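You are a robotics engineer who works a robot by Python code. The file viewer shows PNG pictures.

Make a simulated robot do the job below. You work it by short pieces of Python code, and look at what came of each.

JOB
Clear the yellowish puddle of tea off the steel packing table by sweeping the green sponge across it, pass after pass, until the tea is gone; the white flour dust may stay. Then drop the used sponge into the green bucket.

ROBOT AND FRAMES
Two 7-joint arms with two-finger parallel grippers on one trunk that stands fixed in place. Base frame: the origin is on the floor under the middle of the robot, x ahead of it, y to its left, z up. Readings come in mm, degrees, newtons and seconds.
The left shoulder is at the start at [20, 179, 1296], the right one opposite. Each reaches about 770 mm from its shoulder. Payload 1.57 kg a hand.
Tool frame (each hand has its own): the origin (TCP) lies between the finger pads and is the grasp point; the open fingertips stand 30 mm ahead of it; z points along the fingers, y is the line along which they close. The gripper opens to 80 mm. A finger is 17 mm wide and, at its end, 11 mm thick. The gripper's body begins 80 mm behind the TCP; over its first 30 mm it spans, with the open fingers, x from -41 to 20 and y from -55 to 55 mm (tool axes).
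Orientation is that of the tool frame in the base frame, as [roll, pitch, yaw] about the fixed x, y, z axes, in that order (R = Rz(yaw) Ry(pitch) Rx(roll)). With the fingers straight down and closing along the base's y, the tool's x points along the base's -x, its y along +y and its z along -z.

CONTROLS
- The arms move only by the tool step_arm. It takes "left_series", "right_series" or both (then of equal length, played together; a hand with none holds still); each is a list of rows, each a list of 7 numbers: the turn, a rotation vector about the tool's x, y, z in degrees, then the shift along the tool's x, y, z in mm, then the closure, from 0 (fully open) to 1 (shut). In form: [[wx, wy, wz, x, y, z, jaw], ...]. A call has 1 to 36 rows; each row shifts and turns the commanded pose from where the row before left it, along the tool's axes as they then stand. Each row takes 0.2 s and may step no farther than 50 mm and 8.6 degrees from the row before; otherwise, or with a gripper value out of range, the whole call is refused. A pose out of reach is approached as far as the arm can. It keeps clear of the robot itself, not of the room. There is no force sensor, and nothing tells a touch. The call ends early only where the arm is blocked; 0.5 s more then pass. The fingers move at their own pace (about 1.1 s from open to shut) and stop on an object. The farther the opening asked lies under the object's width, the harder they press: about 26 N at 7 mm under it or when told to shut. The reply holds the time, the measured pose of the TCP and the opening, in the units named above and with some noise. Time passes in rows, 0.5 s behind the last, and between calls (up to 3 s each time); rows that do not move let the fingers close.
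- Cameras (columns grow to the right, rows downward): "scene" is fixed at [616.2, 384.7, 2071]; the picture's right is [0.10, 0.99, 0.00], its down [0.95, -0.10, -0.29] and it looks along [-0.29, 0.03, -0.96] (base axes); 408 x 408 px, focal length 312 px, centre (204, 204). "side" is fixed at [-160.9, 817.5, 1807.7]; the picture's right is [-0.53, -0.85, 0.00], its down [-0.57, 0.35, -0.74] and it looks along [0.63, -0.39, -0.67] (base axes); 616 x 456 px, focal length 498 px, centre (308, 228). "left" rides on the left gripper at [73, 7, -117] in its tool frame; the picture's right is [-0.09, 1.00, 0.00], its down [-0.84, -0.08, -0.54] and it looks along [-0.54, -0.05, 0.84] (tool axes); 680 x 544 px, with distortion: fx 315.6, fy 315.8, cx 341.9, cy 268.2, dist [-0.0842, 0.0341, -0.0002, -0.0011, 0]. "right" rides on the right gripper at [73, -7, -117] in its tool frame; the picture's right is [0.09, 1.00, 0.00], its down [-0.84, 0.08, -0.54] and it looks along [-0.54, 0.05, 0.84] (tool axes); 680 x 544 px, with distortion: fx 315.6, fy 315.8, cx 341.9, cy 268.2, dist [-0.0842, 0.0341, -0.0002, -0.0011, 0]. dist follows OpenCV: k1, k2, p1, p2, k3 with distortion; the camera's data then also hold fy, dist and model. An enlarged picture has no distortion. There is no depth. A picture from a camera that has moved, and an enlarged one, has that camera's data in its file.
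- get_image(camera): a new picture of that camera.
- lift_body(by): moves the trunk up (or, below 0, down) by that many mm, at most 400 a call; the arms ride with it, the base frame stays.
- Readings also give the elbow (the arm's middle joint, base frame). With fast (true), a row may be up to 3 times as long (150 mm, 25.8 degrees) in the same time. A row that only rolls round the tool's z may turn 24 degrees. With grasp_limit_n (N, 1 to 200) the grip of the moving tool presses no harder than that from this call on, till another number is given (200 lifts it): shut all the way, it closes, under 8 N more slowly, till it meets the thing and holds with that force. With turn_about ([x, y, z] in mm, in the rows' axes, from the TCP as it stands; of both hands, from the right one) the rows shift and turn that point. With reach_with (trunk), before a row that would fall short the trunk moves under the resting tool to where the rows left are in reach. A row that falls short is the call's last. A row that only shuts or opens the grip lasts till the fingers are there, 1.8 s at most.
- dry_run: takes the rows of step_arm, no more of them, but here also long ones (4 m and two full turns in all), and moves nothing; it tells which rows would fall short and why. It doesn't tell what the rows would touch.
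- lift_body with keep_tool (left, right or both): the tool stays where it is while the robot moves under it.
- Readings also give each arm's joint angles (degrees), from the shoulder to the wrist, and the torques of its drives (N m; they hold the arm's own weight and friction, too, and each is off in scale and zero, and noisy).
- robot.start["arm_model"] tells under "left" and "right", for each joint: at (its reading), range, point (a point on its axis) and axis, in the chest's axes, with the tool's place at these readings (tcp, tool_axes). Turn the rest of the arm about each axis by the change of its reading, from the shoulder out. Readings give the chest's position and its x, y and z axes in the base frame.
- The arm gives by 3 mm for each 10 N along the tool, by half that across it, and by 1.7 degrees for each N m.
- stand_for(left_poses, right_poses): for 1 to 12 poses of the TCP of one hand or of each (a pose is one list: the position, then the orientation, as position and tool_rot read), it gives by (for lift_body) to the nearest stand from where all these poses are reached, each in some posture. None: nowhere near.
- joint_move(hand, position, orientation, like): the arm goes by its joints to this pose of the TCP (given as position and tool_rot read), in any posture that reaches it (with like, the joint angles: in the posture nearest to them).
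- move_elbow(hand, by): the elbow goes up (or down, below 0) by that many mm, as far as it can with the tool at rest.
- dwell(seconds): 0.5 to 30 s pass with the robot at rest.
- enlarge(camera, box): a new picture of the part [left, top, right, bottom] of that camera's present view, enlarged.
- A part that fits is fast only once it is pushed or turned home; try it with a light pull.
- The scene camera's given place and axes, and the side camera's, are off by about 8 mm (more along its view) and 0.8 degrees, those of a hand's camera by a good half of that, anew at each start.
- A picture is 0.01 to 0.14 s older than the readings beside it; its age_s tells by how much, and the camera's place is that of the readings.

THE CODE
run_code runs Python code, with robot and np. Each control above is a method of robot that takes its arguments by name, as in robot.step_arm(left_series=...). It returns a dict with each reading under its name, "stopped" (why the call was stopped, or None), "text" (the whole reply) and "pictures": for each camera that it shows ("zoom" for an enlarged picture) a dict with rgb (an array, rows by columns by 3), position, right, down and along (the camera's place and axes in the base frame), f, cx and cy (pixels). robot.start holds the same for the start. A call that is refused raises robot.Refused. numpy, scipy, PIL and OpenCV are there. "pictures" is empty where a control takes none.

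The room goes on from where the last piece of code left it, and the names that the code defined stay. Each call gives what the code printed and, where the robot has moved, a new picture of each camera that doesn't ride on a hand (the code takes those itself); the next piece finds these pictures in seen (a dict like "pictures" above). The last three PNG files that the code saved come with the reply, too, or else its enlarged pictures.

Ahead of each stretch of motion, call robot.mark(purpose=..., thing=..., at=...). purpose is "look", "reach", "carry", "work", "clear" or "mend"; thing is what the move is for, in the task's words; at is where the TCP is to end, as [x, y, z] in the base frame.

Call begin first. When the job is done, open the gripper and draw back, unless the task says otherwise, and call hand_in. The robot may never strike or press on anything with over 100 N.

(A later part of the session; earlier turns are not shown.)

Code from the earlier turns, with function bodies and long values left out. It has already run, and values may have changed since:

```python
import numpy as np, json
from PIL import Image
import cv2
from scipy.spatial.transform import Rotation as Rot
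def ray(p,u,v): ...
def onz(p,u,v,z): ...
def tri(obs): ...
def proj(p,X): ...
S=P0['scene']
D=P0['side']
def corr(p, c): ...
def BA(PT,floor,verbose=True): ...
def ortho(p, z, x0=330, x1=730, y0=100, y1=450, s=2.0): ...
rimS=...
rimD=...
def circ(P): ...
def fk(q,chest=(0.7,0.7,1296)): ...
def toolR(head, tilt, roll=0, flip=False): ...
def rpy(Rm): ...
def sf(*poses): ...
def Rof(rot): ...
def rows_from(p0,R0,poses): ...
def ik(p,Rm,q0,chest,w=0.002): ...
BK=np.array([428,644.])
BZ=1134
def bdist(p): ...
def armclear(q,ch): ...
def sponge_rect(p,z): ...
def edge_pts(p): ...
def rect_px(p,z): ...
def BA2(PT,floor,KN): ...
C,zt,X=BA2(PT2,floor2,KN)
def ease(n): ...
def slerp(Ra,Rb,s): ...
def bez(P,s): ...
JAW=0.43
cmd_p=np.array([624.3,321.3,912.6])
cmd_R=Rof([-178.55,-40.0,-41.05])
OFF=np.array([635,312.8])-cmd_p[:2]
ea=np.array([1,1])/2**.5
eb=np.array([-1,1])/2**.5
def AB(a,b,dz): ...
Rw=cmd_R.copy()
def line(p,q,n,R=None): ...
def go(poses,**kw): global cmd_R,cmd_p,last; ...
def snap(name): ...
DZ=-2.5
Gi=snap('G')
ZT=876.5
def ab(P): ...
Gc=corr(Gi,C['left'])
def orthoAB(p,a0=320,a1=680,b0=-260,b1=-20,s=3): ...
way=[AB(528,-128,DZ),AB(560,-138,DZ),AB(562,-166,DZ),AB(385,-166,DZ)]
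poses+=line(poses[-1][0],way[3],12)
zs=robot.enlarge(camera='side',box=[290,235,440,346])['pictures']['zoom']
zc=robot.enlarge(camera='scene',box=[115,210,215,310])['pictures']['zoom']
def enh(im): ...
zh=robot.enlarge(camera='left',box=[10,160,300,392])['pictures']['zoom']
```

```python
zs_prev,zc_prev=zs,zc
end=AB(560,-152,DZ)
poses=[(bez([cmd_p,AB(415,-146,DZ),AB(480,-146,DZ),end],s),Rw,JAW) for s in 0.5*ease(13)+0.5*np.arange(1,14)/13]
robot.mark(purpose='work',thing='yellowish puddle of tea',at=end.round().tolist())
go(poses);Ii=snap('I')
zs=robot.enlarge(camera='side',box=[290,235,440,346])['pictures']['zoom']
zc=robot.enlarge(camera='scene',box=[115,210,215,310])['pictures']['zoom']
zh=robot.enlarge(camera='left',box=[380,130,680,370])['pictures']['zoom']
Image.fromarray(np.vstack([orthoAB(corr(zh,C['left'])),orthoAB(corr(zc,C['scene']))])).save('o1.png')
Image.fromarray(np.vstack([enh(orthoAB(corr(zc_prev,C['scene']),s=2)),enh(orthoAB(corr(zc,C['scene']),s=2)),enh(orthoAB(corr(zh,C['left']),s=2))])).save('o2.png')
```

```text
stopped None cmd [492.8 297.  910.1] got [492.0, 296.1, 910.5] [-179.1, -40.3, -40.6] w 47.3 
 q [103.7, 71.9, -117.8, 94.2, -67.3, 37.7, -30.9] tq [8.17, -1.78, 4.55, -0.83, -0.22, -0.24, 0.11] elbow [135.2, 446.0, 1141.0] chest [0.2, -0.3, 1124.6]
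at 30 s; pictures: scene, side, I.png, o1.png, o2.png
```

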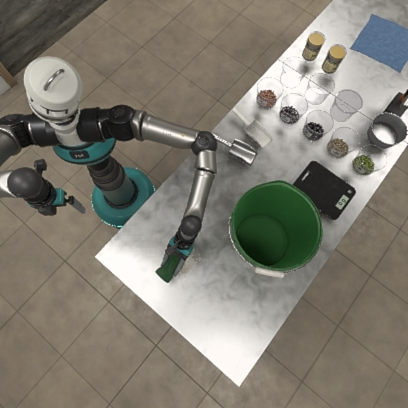

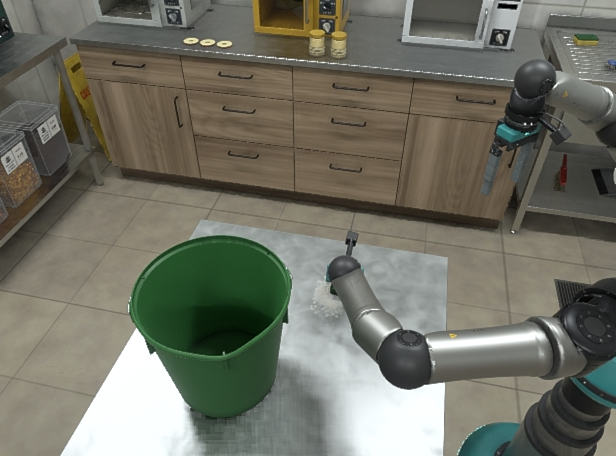

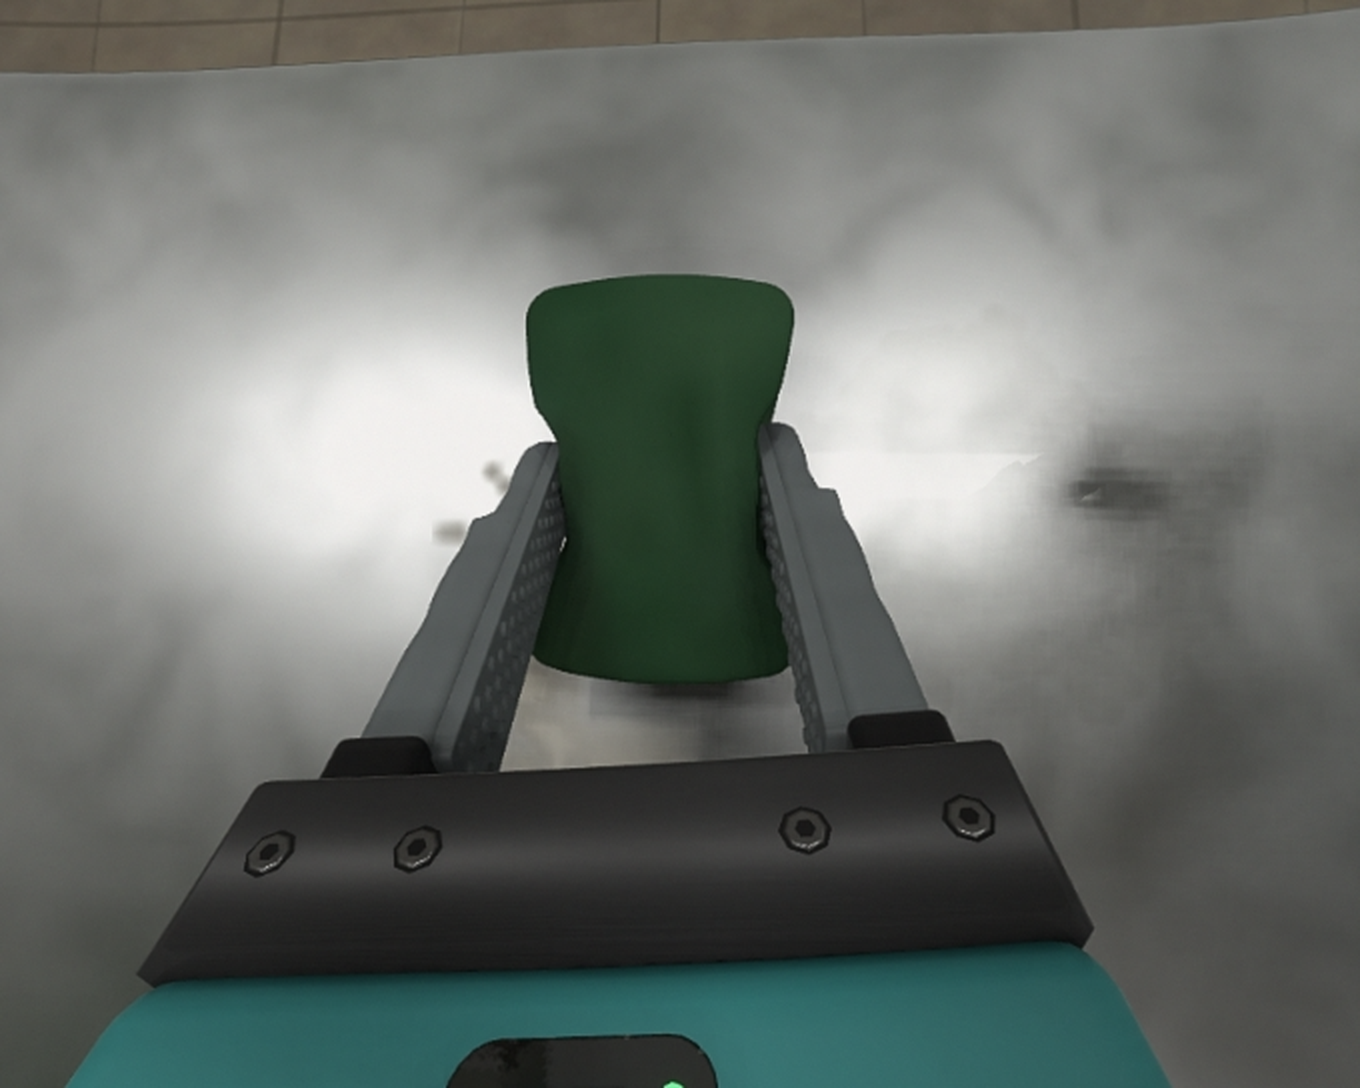

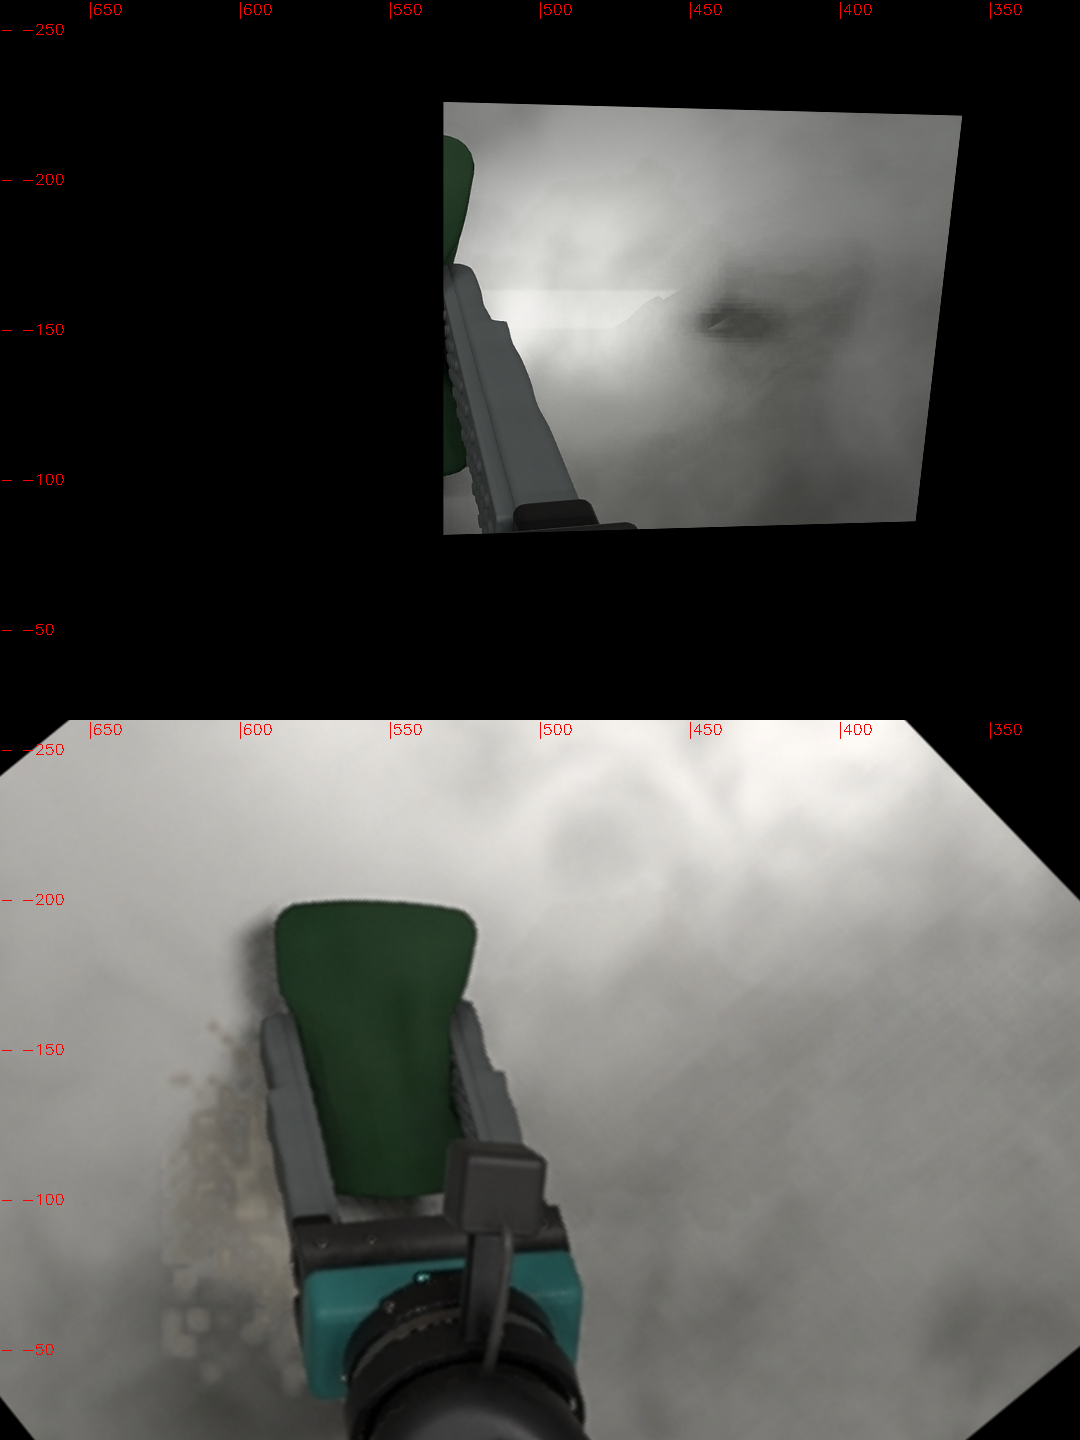

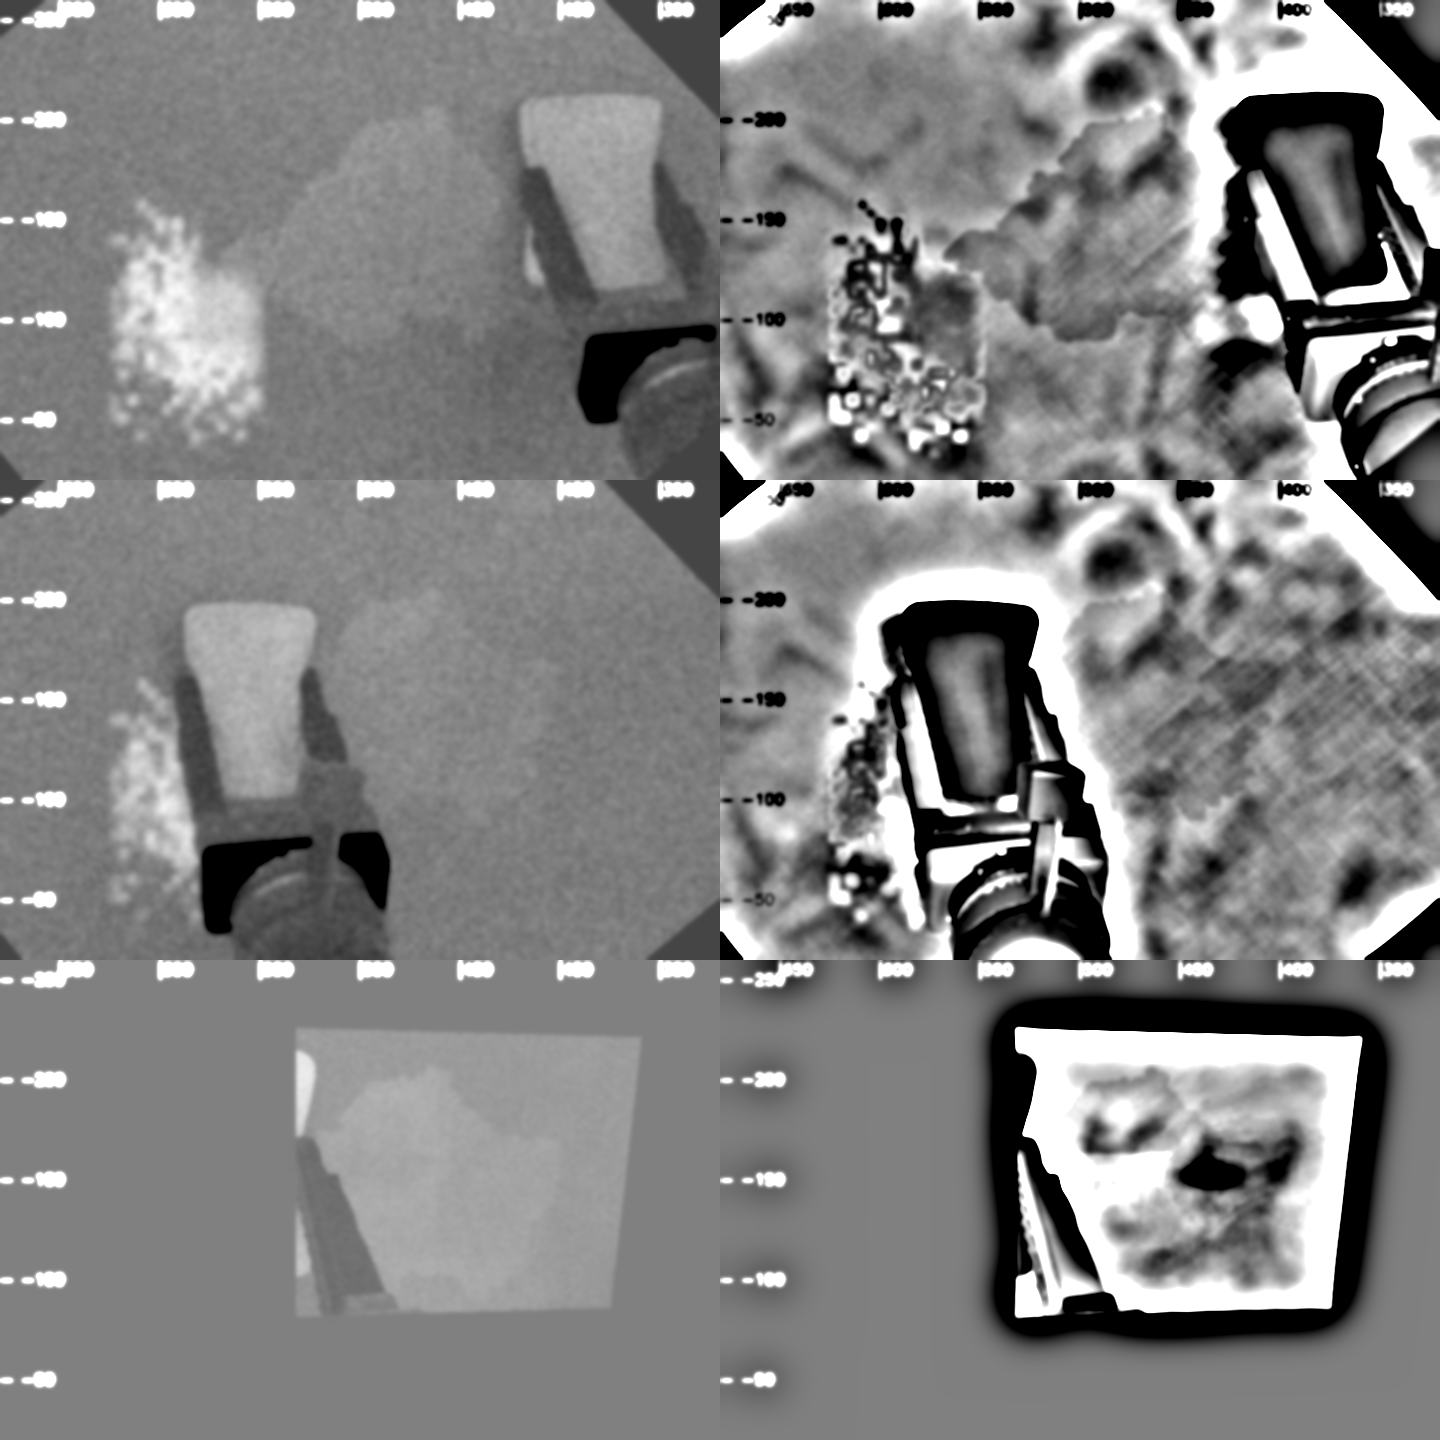

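```python
Sc=corr(S,C['scene']);Dc=corr(D,C['side'])
for z in (1120,1125,1130,1135):
    print(z,circ(np.array([onz(Sc,u,v,z) for u,v in rimS])),circ(np.array([onz(Dc,u,v,z) for u,v in rimD])))
HD=42
Rb=Rot.from_euler('z',HD+40,degrees=True).as_matrix()@Rw
hd=np.array([np.cos(np.radians(HD)),np.sin(np.radians(HD))])
Tb=np.r_[np.array([428,643])-13.5*hd,1128]
n=24
def sm(x): x=np.clip(x,0,1);return x*x*(3-2*x)
ctrl=[cmd_p,cmd_p+[0,0,170],np.array([495,300,1290]),np.array([440,520,1330]),Tb+[0,0,170],Tb]
toB=[(bez(ctrl,s),slerp(Rw,Rb,sm((s-0.04)/0.75)),JAW) for s in 0.75*ease(n)+0.25*np.arange(1,n+1)/n]
rows=rows_from(cmd_p,cmd_R,toB)
print('max step',max(np.linalg.norm(r[3:6]) for r in rows),max(np.linalg.norm(r[:3]) for r in rows))
print(robot.dry_run(left_series=rows)['text'])
q=np.array(last['left_joint angles']);ch=np.array([0,0,1125.])
for p,Rm,_ in toB:
    q,e=ik(p,Rm,q,ch)
    M=Rm@Rw.T
    sp=[p+M@np.r_[OFF+sa*33*ea+sb*48*eb,-37] for sa in(-1,0,1) for sb in (-1,0,1)]
    rimd=min(np.hypot(np.linalg.norm(x[:2]-BK)-140,x[2]-BZ) for x in sp)
    print(p.round(),q.round(),round(e,1),fk(q,ch)[2][3].round(),'arm',armclear(q,ch),'sponge-out',round(min(bdist(x) for x in sp)),'rim',round(rimd))
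```

```text
1120 (array([427., 649.]), 144, 3.9) (array([439., 640.]), 145, 2.6)
1125 (array([428., 648.]), 143, 3.8) (array([435., 641.]), 144, 2.6)
1130 (array([429., 646.]), 142, 3.8) (array([430., 643.]), 143, 2.6)
1135 (array([430., 645.]), 142, 3.8) (array([426., 644.]), 141, 2.6)
max step 40.051800443070746 9.25369562042795
every row is in reach
[493. 297. 922.] [ 105.   72. -118.   95.  -68.   40.  -30.] 0.0 [ 132.  449. 1142.] arm 125 sponge-out 196 rim 299
[493. 297. 941.] [ 108.   73. -117.   95.  -68.   43.  -28.] 0.0 [ 130.  449. 1147.] arm 122 sponge-out 194 rim 283
[493. 298. 965.] [ 111.   73. -116.   95.  -69.   46.  -27.] 0.0 [ 127.  450. 1152.] arm 119 sponge-out 189 rim 264
[492. 299. 995.] [ 115.   73. -115.   96.  -69.   50.  -23.] 0.0 [ 124.  450. 1160.] arm 121 sponge-out 183 rim 240
[ 492.  302. 1028.] [ 119.   73. -113.   96.  -71.   55.  -19.] 0.0 [ 121.  450. 1168.] arm 132 sponge-out 175 rim 214
[ 491.  308. 1065.] [ 123.   73. -112.   95.  -72.   60.  -13.] 0.0 [ 119.  449. 1178.] arm 149 sponge-out 163 rim 186
[ 489.  317. 1103.] [ 128.   72. -111.   94.  -74.   65.   -6.] 0.0 [ 118.  447. 1189.] arm 159 sponge-out 148 rim 159
[ 486.  331. 1140.] [ 133.   70. -110.   92.  -77.   70.    1.] 0.0 [ 117.  444. 1201.] arm 164 sponge-out 129 rim 134
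[ 482.  349. 1176.] [ 137.   68. -109.   90.  -80.   76.    8.] 0.0 [ 116.  440. 1215.] arm 159 sponge-out 108 rim 114
[ 476.  372. 1207.] [ 141.   66. -109.   86.  -83.   81.   14.] 0.0 [ 116.  435. 1229.] arm 144 sponge-out 94 rim 100
[ 470.  400. 1234.] [ 144.   64. -110.   81.  -87.   85.   19.] 0.0 [ 117.  429. 1243.] arm 128 sponge-out 90 rim 94
[ 463.  431. 1254.] [ 146.   62. -111.   76.  -91.   89.   23.] 0.0 [ 118.  423. 1254.] arm 118 sponge-out 90 rim 93
[ 455.  463. 1268.] [ 148.   60. -112.   70.  -94.   91.   25.] 0.0 [ 119.  418. 1263.] arm 114 sponge-out 97 rim 97
[ 448.  496. 1274.] [ 148.   58. -114.   64.  -97.   93.   26.] 0.0 [ 121.  414. 1268.] arm 116 sponge-out 103 rim 103
[ 441.  527. 1274.] [ 148.   58. -115.   59. -100.   92.   26.] 0.0 [ 123.  412. 1269.] arm 116 sponge-out 103 rim 103
[ 435.  556. 1268.] [ 148.   58. -116.   55. -102.   91.   26.] 0.0 [ 124.  413. 1266.] arm 110 sponge-out 97 rim 97
[ 429.  580. 1256.] [ 147.   60. -117.   53. -103.   90.   24.] 0.0 [ 122.  418. 1259.] arm 98 sponge-out 85 rim 90
[ 425.  599. 1239.] [ 147.   62. -117.   53. -104.   88.   22.] 0.0 [ 118.  425. 1249.] arm 81 sponge-out 68 rim 84
[ 422.  614. 1220.] [ 146.   65. -118.   55. -104.   85.   22.] 0.0 [ 112.  433. 1237.] arm 61 sponge-out 49 rim 79
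[ 420.  623. 1198.] [ 145.   68. -119.   57. -105.   83.   22.] 0.0 [ 105.  441. 1224.] arm 40 sponge-out 27 rim 77
[ 419.  629. 1177.] [ 144.   71. -119.   60. -106.   82.   23.] 0.0 [  99.  447. 1211.] arm 18 sponge-out 6 rim 77
[ 418.  633. 1157.] [ 144.   74. -120.   63. -107.   80.   24.] 0.0 [  93.  453. 1200.] arm -140 sponge-out -142 rim 81
[ 418.  634. 1140.] [ 143.   76. -120.   66. -107.   79.   26.] 0.0 [  88.  456. 1191.] arm -137 sponge-out -140 rim 87
[ 418.  634. 1128.] [ 142.   78. -121.   67. -108.   77.   27.] 0.0 [  84.  458. 1184.] arm -135 sponge-out -139 rim 92
at 30 s; pictures: scene, side
```

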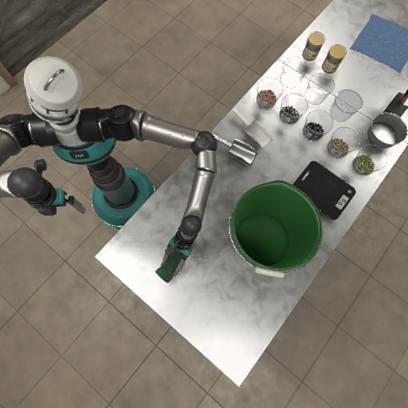

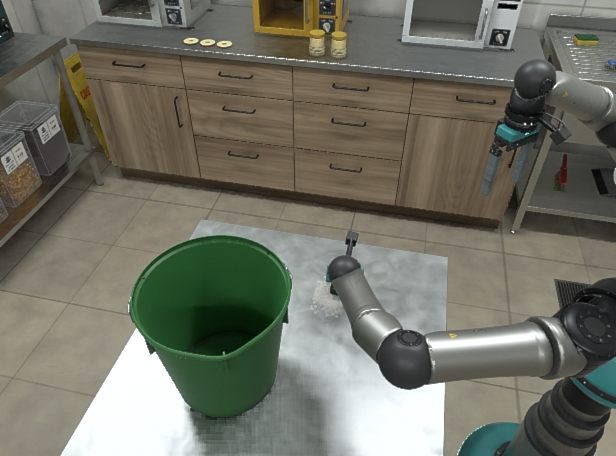

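```python
n=26
ctrl=[cmd_p,cmd_p+[0,0,170],np.array([495,300,1275]),np.array([440,520,1310]),Tb+[0,0,150],Tb]
toB=[(bez(ctrl,s),slerp(Rw,Rb,0.7*sm((s-0.03)/0.8)+0.3*np.clip((s-0.03)/0.8,0,1)),JAW) for s in 0.75*ease(n)+0.25*np.arange(1,n+1)/n]
rows=rows_from(cmd_p,cmd_R,toB)
ms,mr=max(np.linalg.norm(r[3:6]) for r in rows),max(np.linalg.norm(r[:3]) for r in rows)
ring=lambda x:np.hypot(np.linalg.norm(x[:2]-BK)-140,x[2]-BZ)
body=[np.array([x,y,z]) for x in(-45,0,25) for y in(-55,0,55) for z in(-80,-110,-150,-210)]
hm=min(ring(p+Rm@b) for p,Rm,_ in toB for b in body)
sm_=min(ring(p+(Rm@Rw.T)@np.r_[OFF+sa*33*ea+sb*48*eb,-37]) for p,Rm,_ in toB for sa in(-1,0,1) for sb in(-1,0,1))
dr=robot.dry_run(left_series=rows)['text'];print(ms,mr,'hand-rim',hm,'sponge-rim',sm_,dr)
assert ms<50 and mr<8.5 and hm>30 and sm_>55 and 'every row' in dr
robot.mark(purpose='carry',thing='used sponge',at=Tb.round().tolist())
go(toB);Ji=snap('J')
zs=robot.enlarge(camera='side',box=[290,235,440,346])['pictures']['zoom']
zc=robot.enlarge(camera='scene',box=[115,210,215,310])['pictures']['zoom']
Image.fromarray(np.vstack([orthoAB(corr(zs,C['side'])),orthoAB(corr(zc,C['scene']))])).save('o1.png')
```

```text
35.39877688057772 7.230333265347608 hand-rim 35.645704576994355 sponge-rim 73.30015090163702 every row is in reach
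stopped None cmd [ 418.  634. 1128.] got [416.2, 632.7, 1126.4] [-178.8, -39.6, 41.2] w 47.1 
 q [138.4, 78.2, -115.8, 67.3, -109.1, 78.5, 26.5] tq [7.2, -9.46, 5.17, 0.7, -0.18, -0.6, 0.03] elbow [84.0, 458.4, 1181.9] chest [0.5, 0.0, 1124.7]
at 36 s; pictures: scene, side, J.png, o1.png
```

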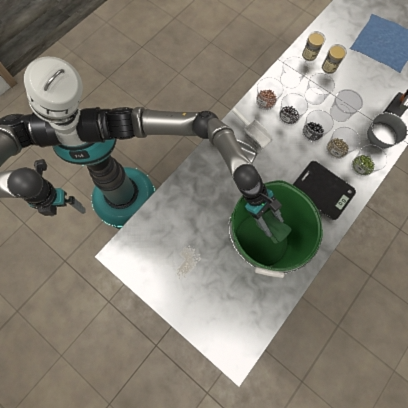

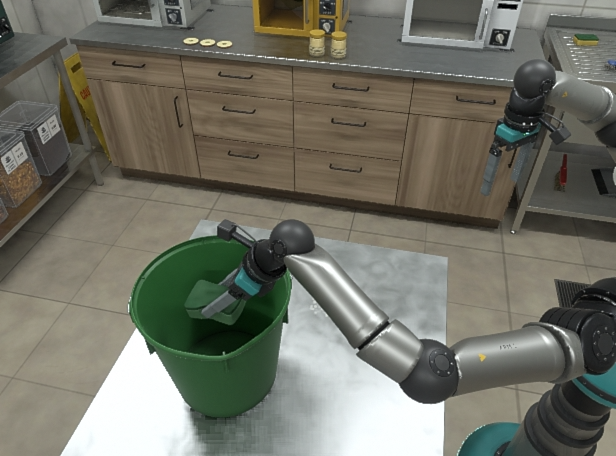

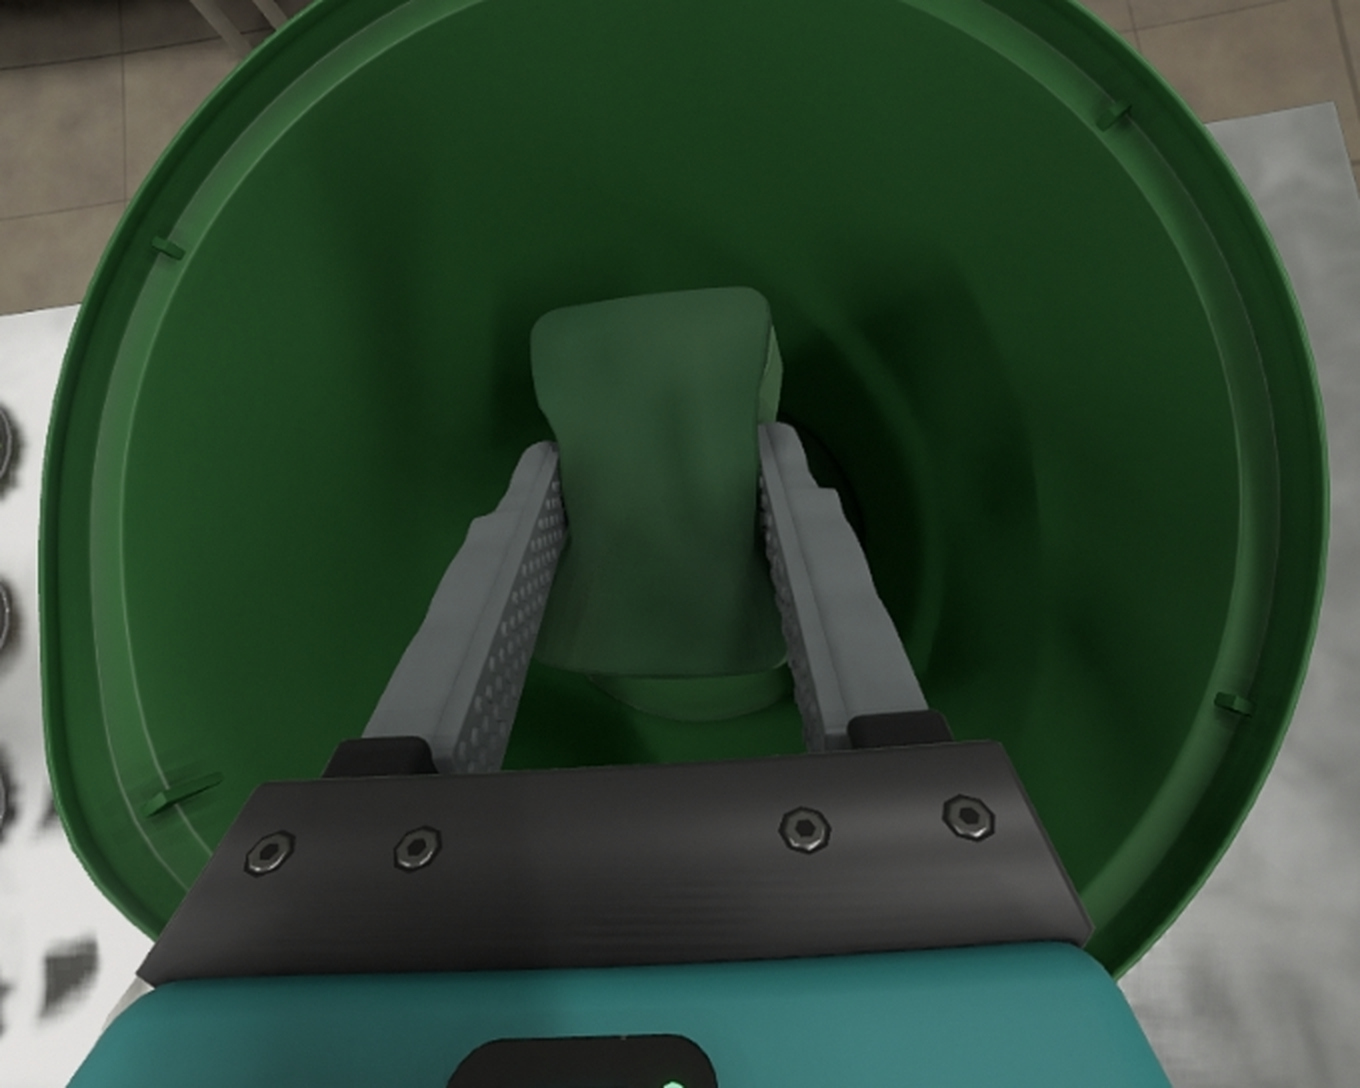

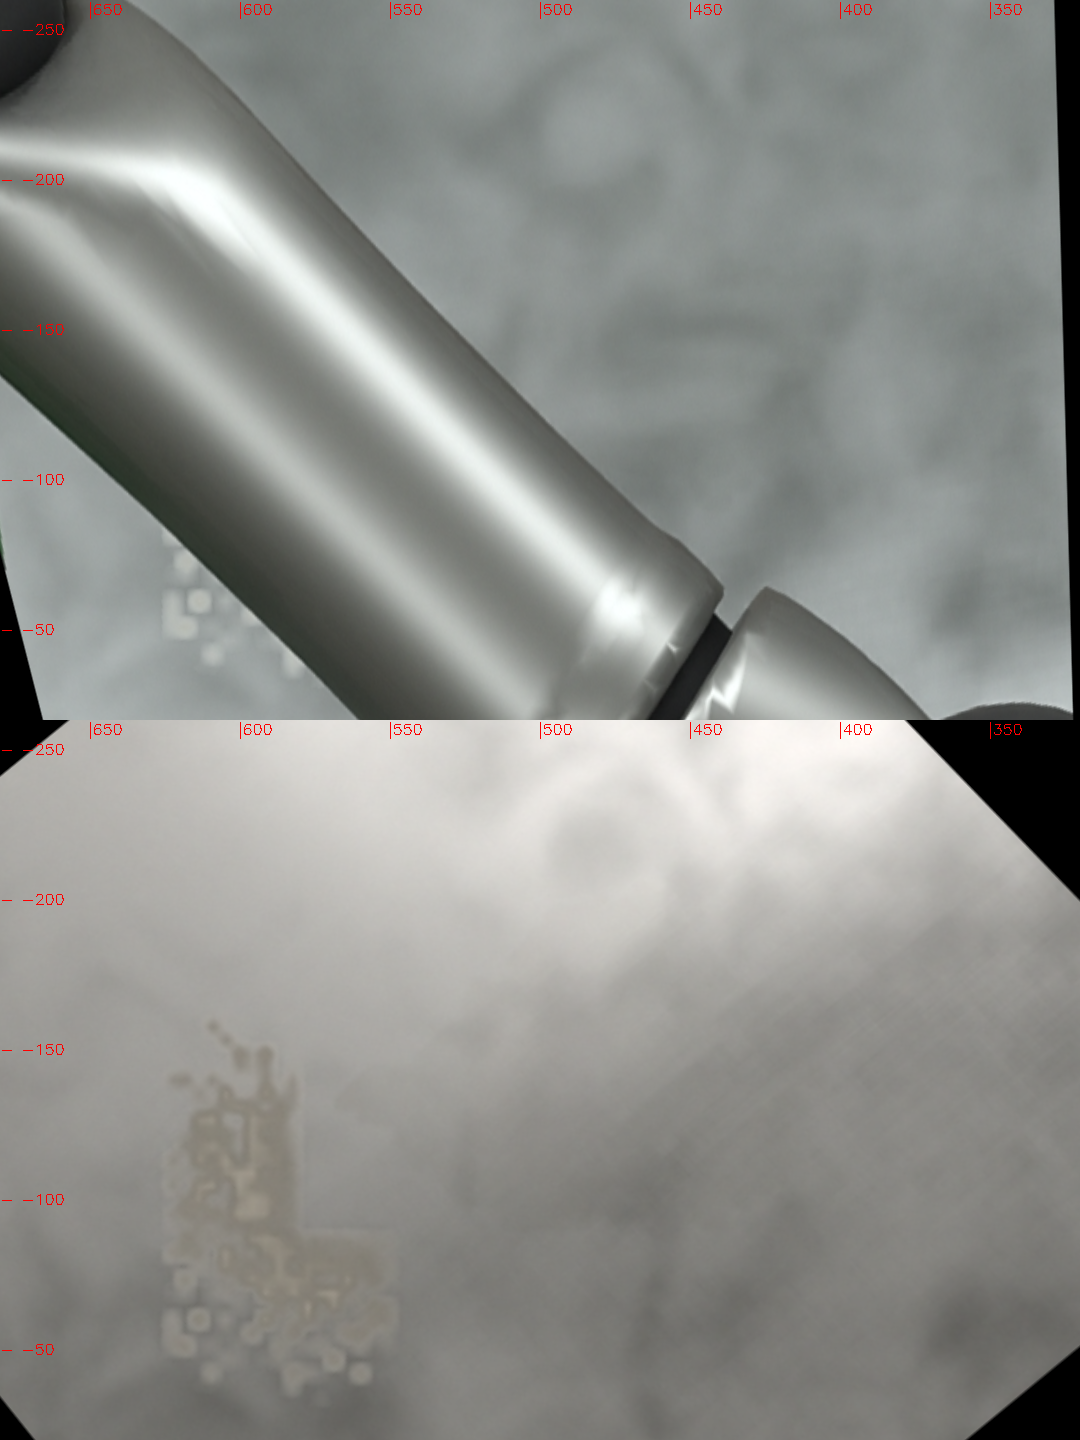

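```python
a=robot.enlarge(camera='scene',box=[120,190,250,320])['pictures']['zoom']
Image.fromarray(a['rgb']).resize((1000,1000),Image.LANCZOS).save('a.png')
b=robot.enlarge(camera='right',box=[420,140,680,348])['pictures']['zoom']
Image.fromarray(b['rgb']).resize((1360,1088),Image.LANCZOS).save('b.png')
```

```text
at 36 s; pictures: a.png, b.png
```

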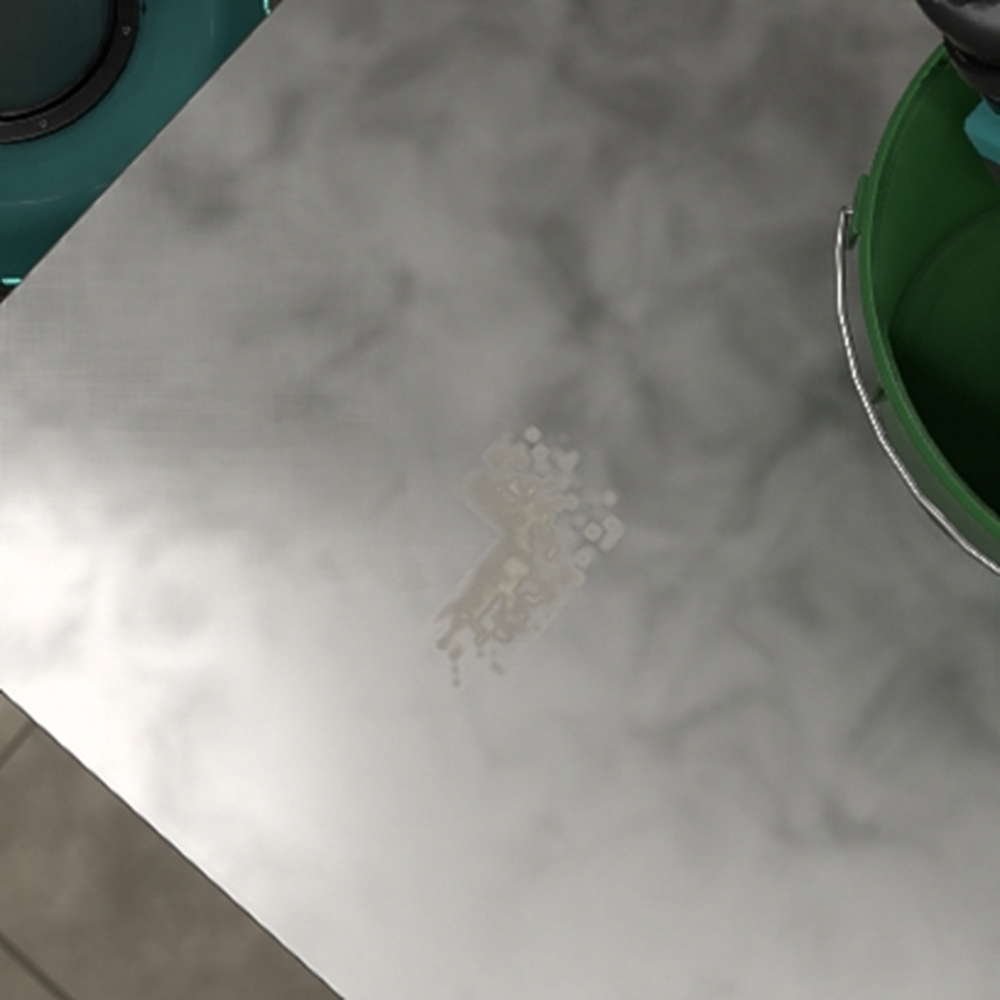

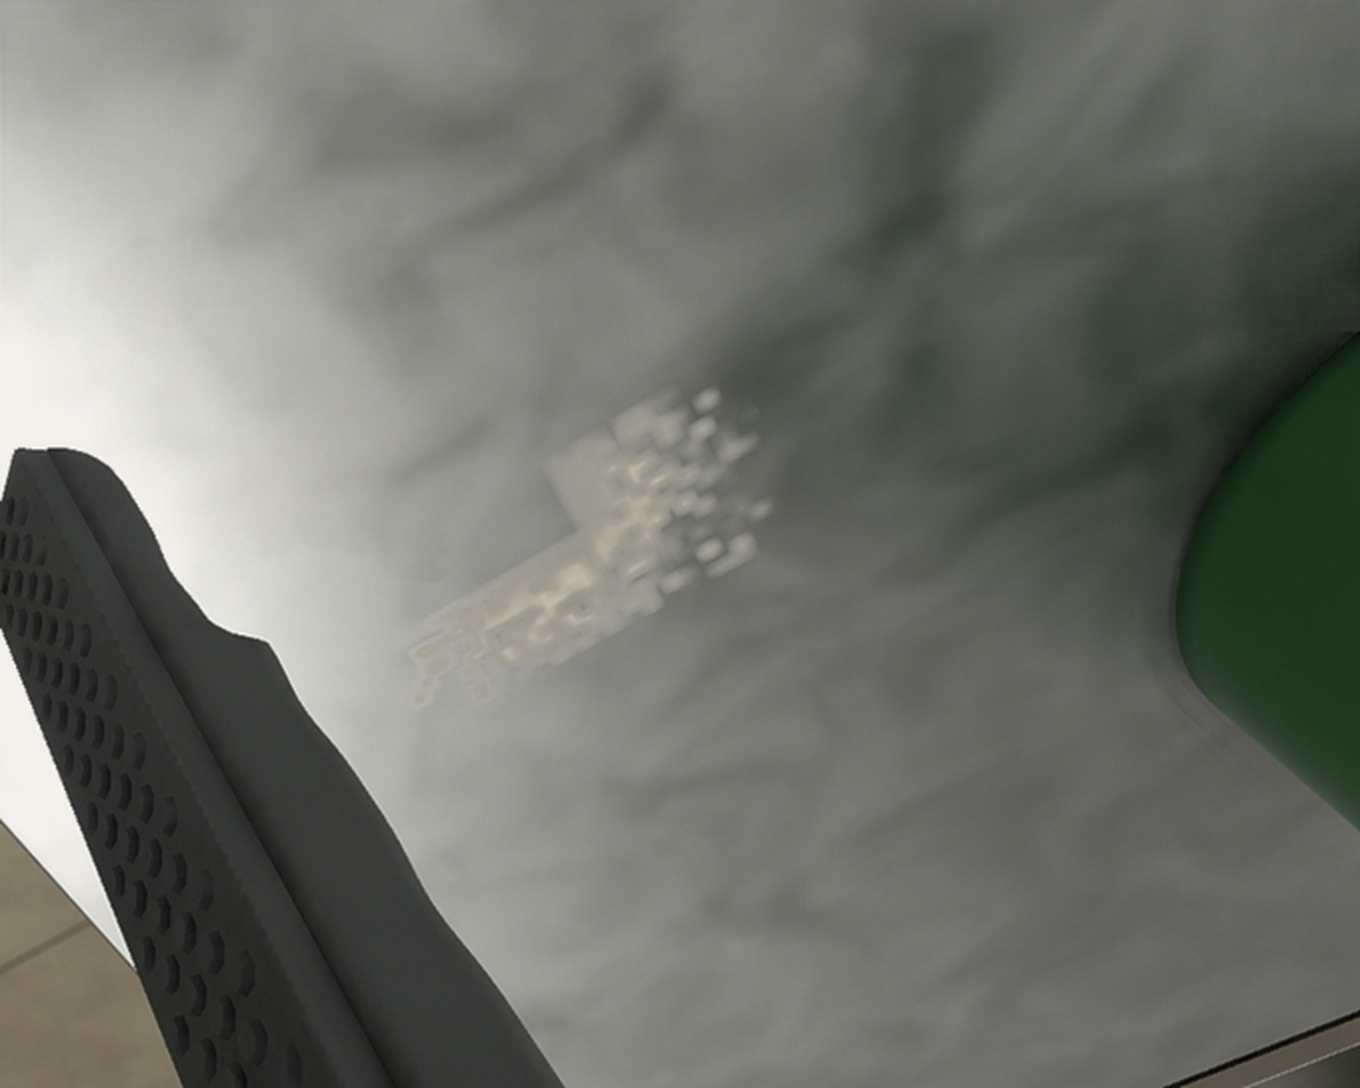

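```python
Te=np.array([345,520,1265.])
out=[(cmd_p.copy(),cmd_R,0)]+[(bez([cmd_p,cmd_p+[-15,-14,110],Te],s),cmd_R,0) for s in ease(10)]
dr=robot.dry_run(left_series=rows_from(cmd_p,cmd_R,out))['text']
fing=[np.array([0,y,z]) for y in(-51,51) for z in (30,0,-40)]
hm=min(ring(p+Rm@b) for p,Rm,_ in out for b in body+fing);print(dr,hm)
assert 'every row' in dr and hm>28
robot.mark(purpose='clear',thing='used sponge',at=Te.tolist())
go(out);Ki=snap('K')
a=robot.enlarge(camera='scene',box=[215,165,335,285])['pictures']['zoom']
Image.fromarray(a['rgb']).resize((816,816),Image.LANCZOS).save('a.png')
b=robot.enlarge(camera='scene',box=[100,190,250,340])['pictures']['zoom']
Image.fromarray(b['rgb']).resize((816,816),Image.LANCZOS).save('b.png')
```

```text
every row is in reach 35.645704576994355
stopped None cmd [ 345.  520. 1265.] got [345.1, 520.0, 1264.8] [-178.8, -39.6, 41.2] w 80.0 
 q [156.8, 73.7, -107.8, 85.3, -108.8, 110.3, 36.8] tq [5.96, -9.86, 3.87, -0.21, -0.23, -0.38, -0.03] elbow [69.6, 453.8, 1220.0] chest [0.3, -0.4, 1126.6]
at 39 s; pictures: scene, side, K.png, a.png, b.png
```

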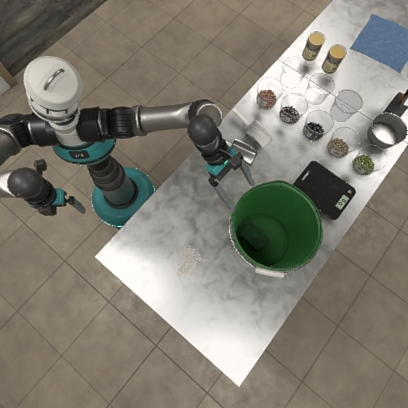

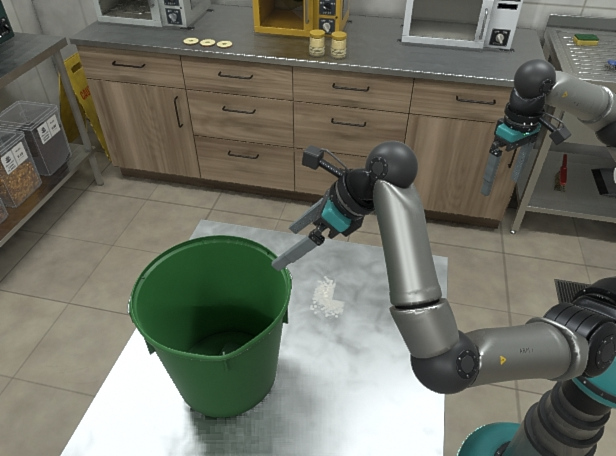

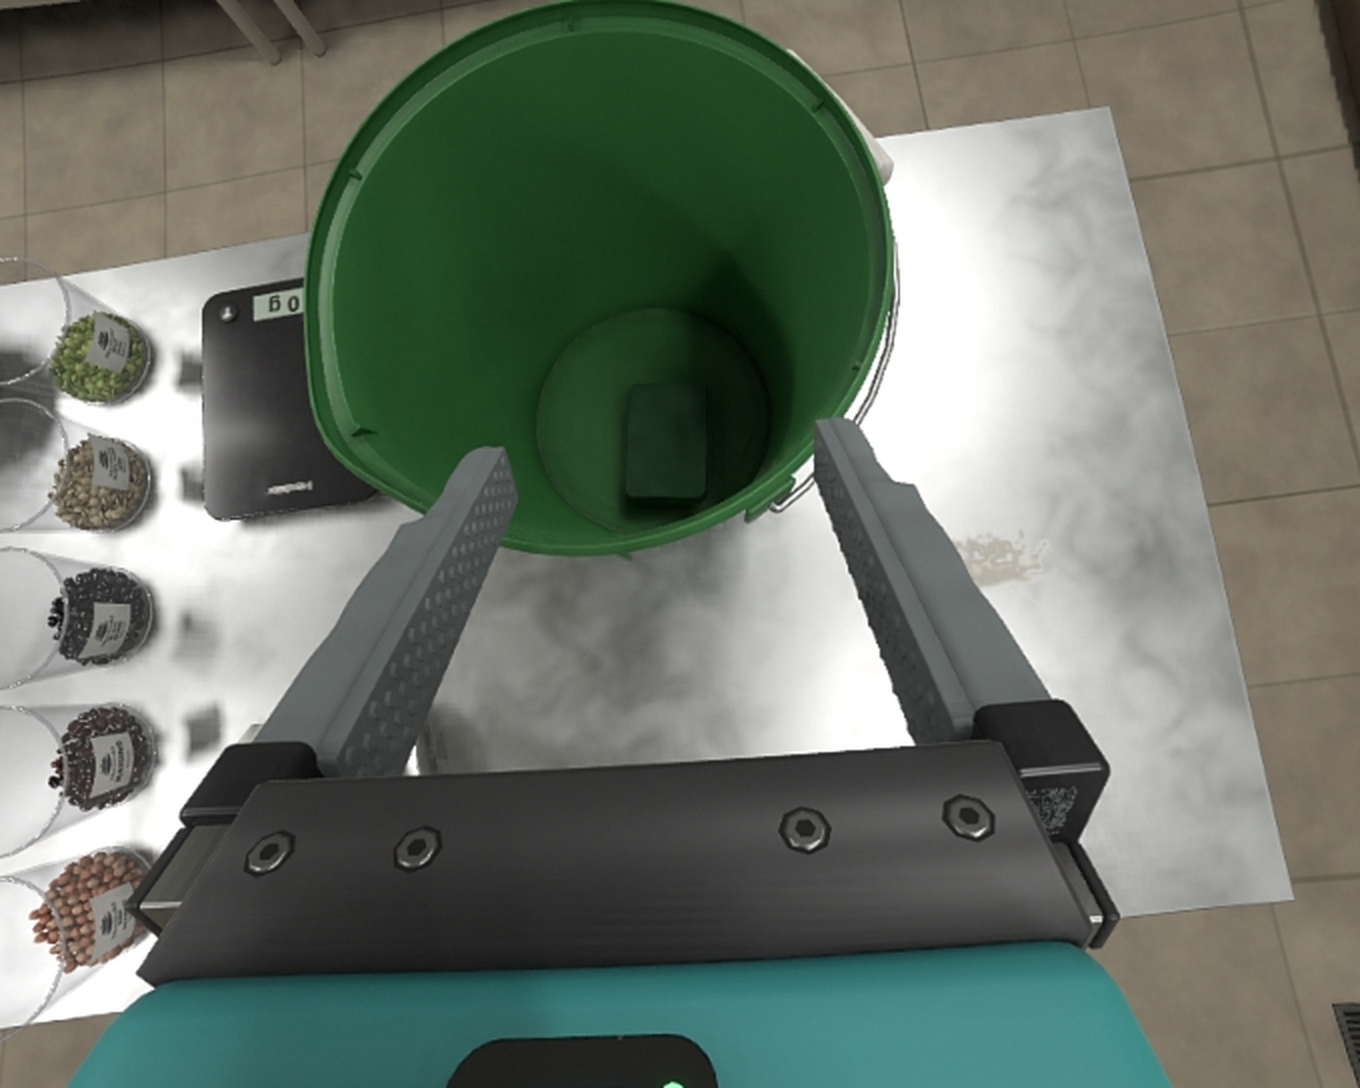

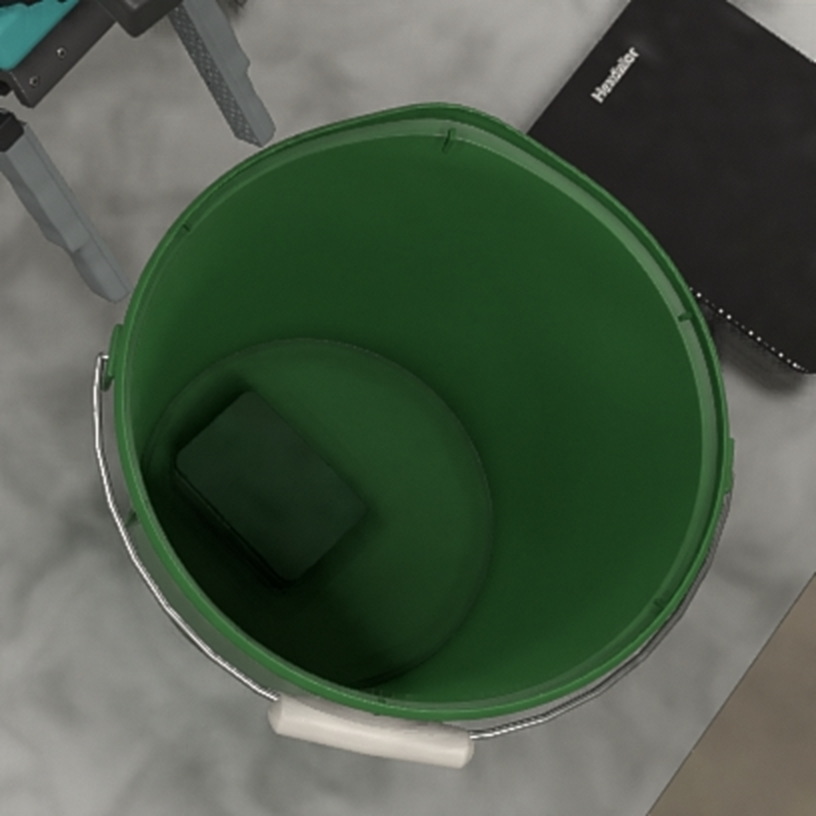

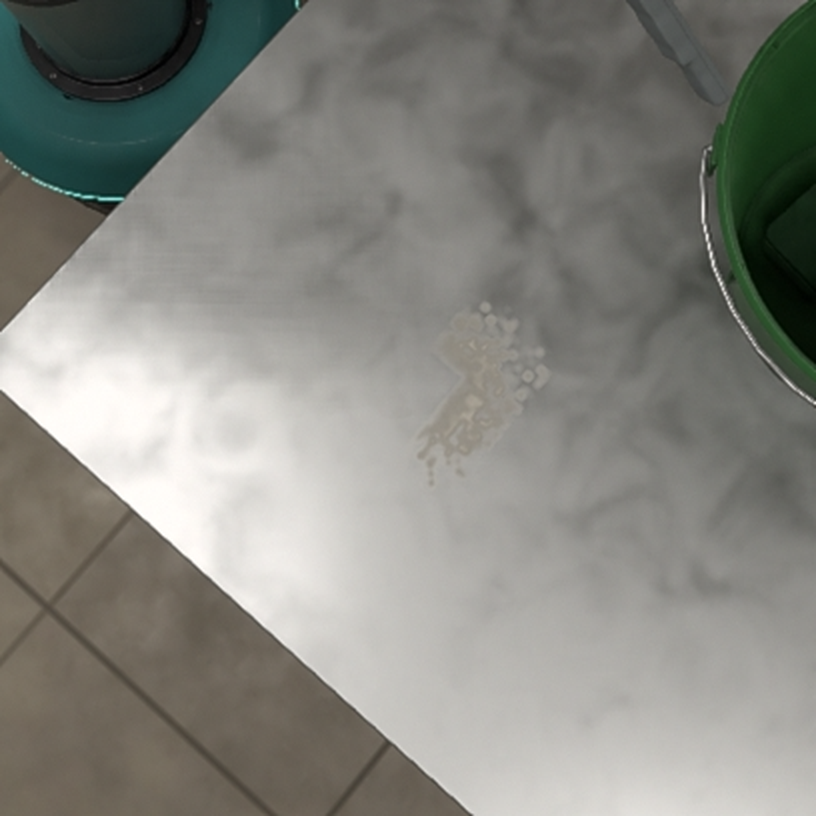

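Request:
hand_in()

```text
Handed in.
```

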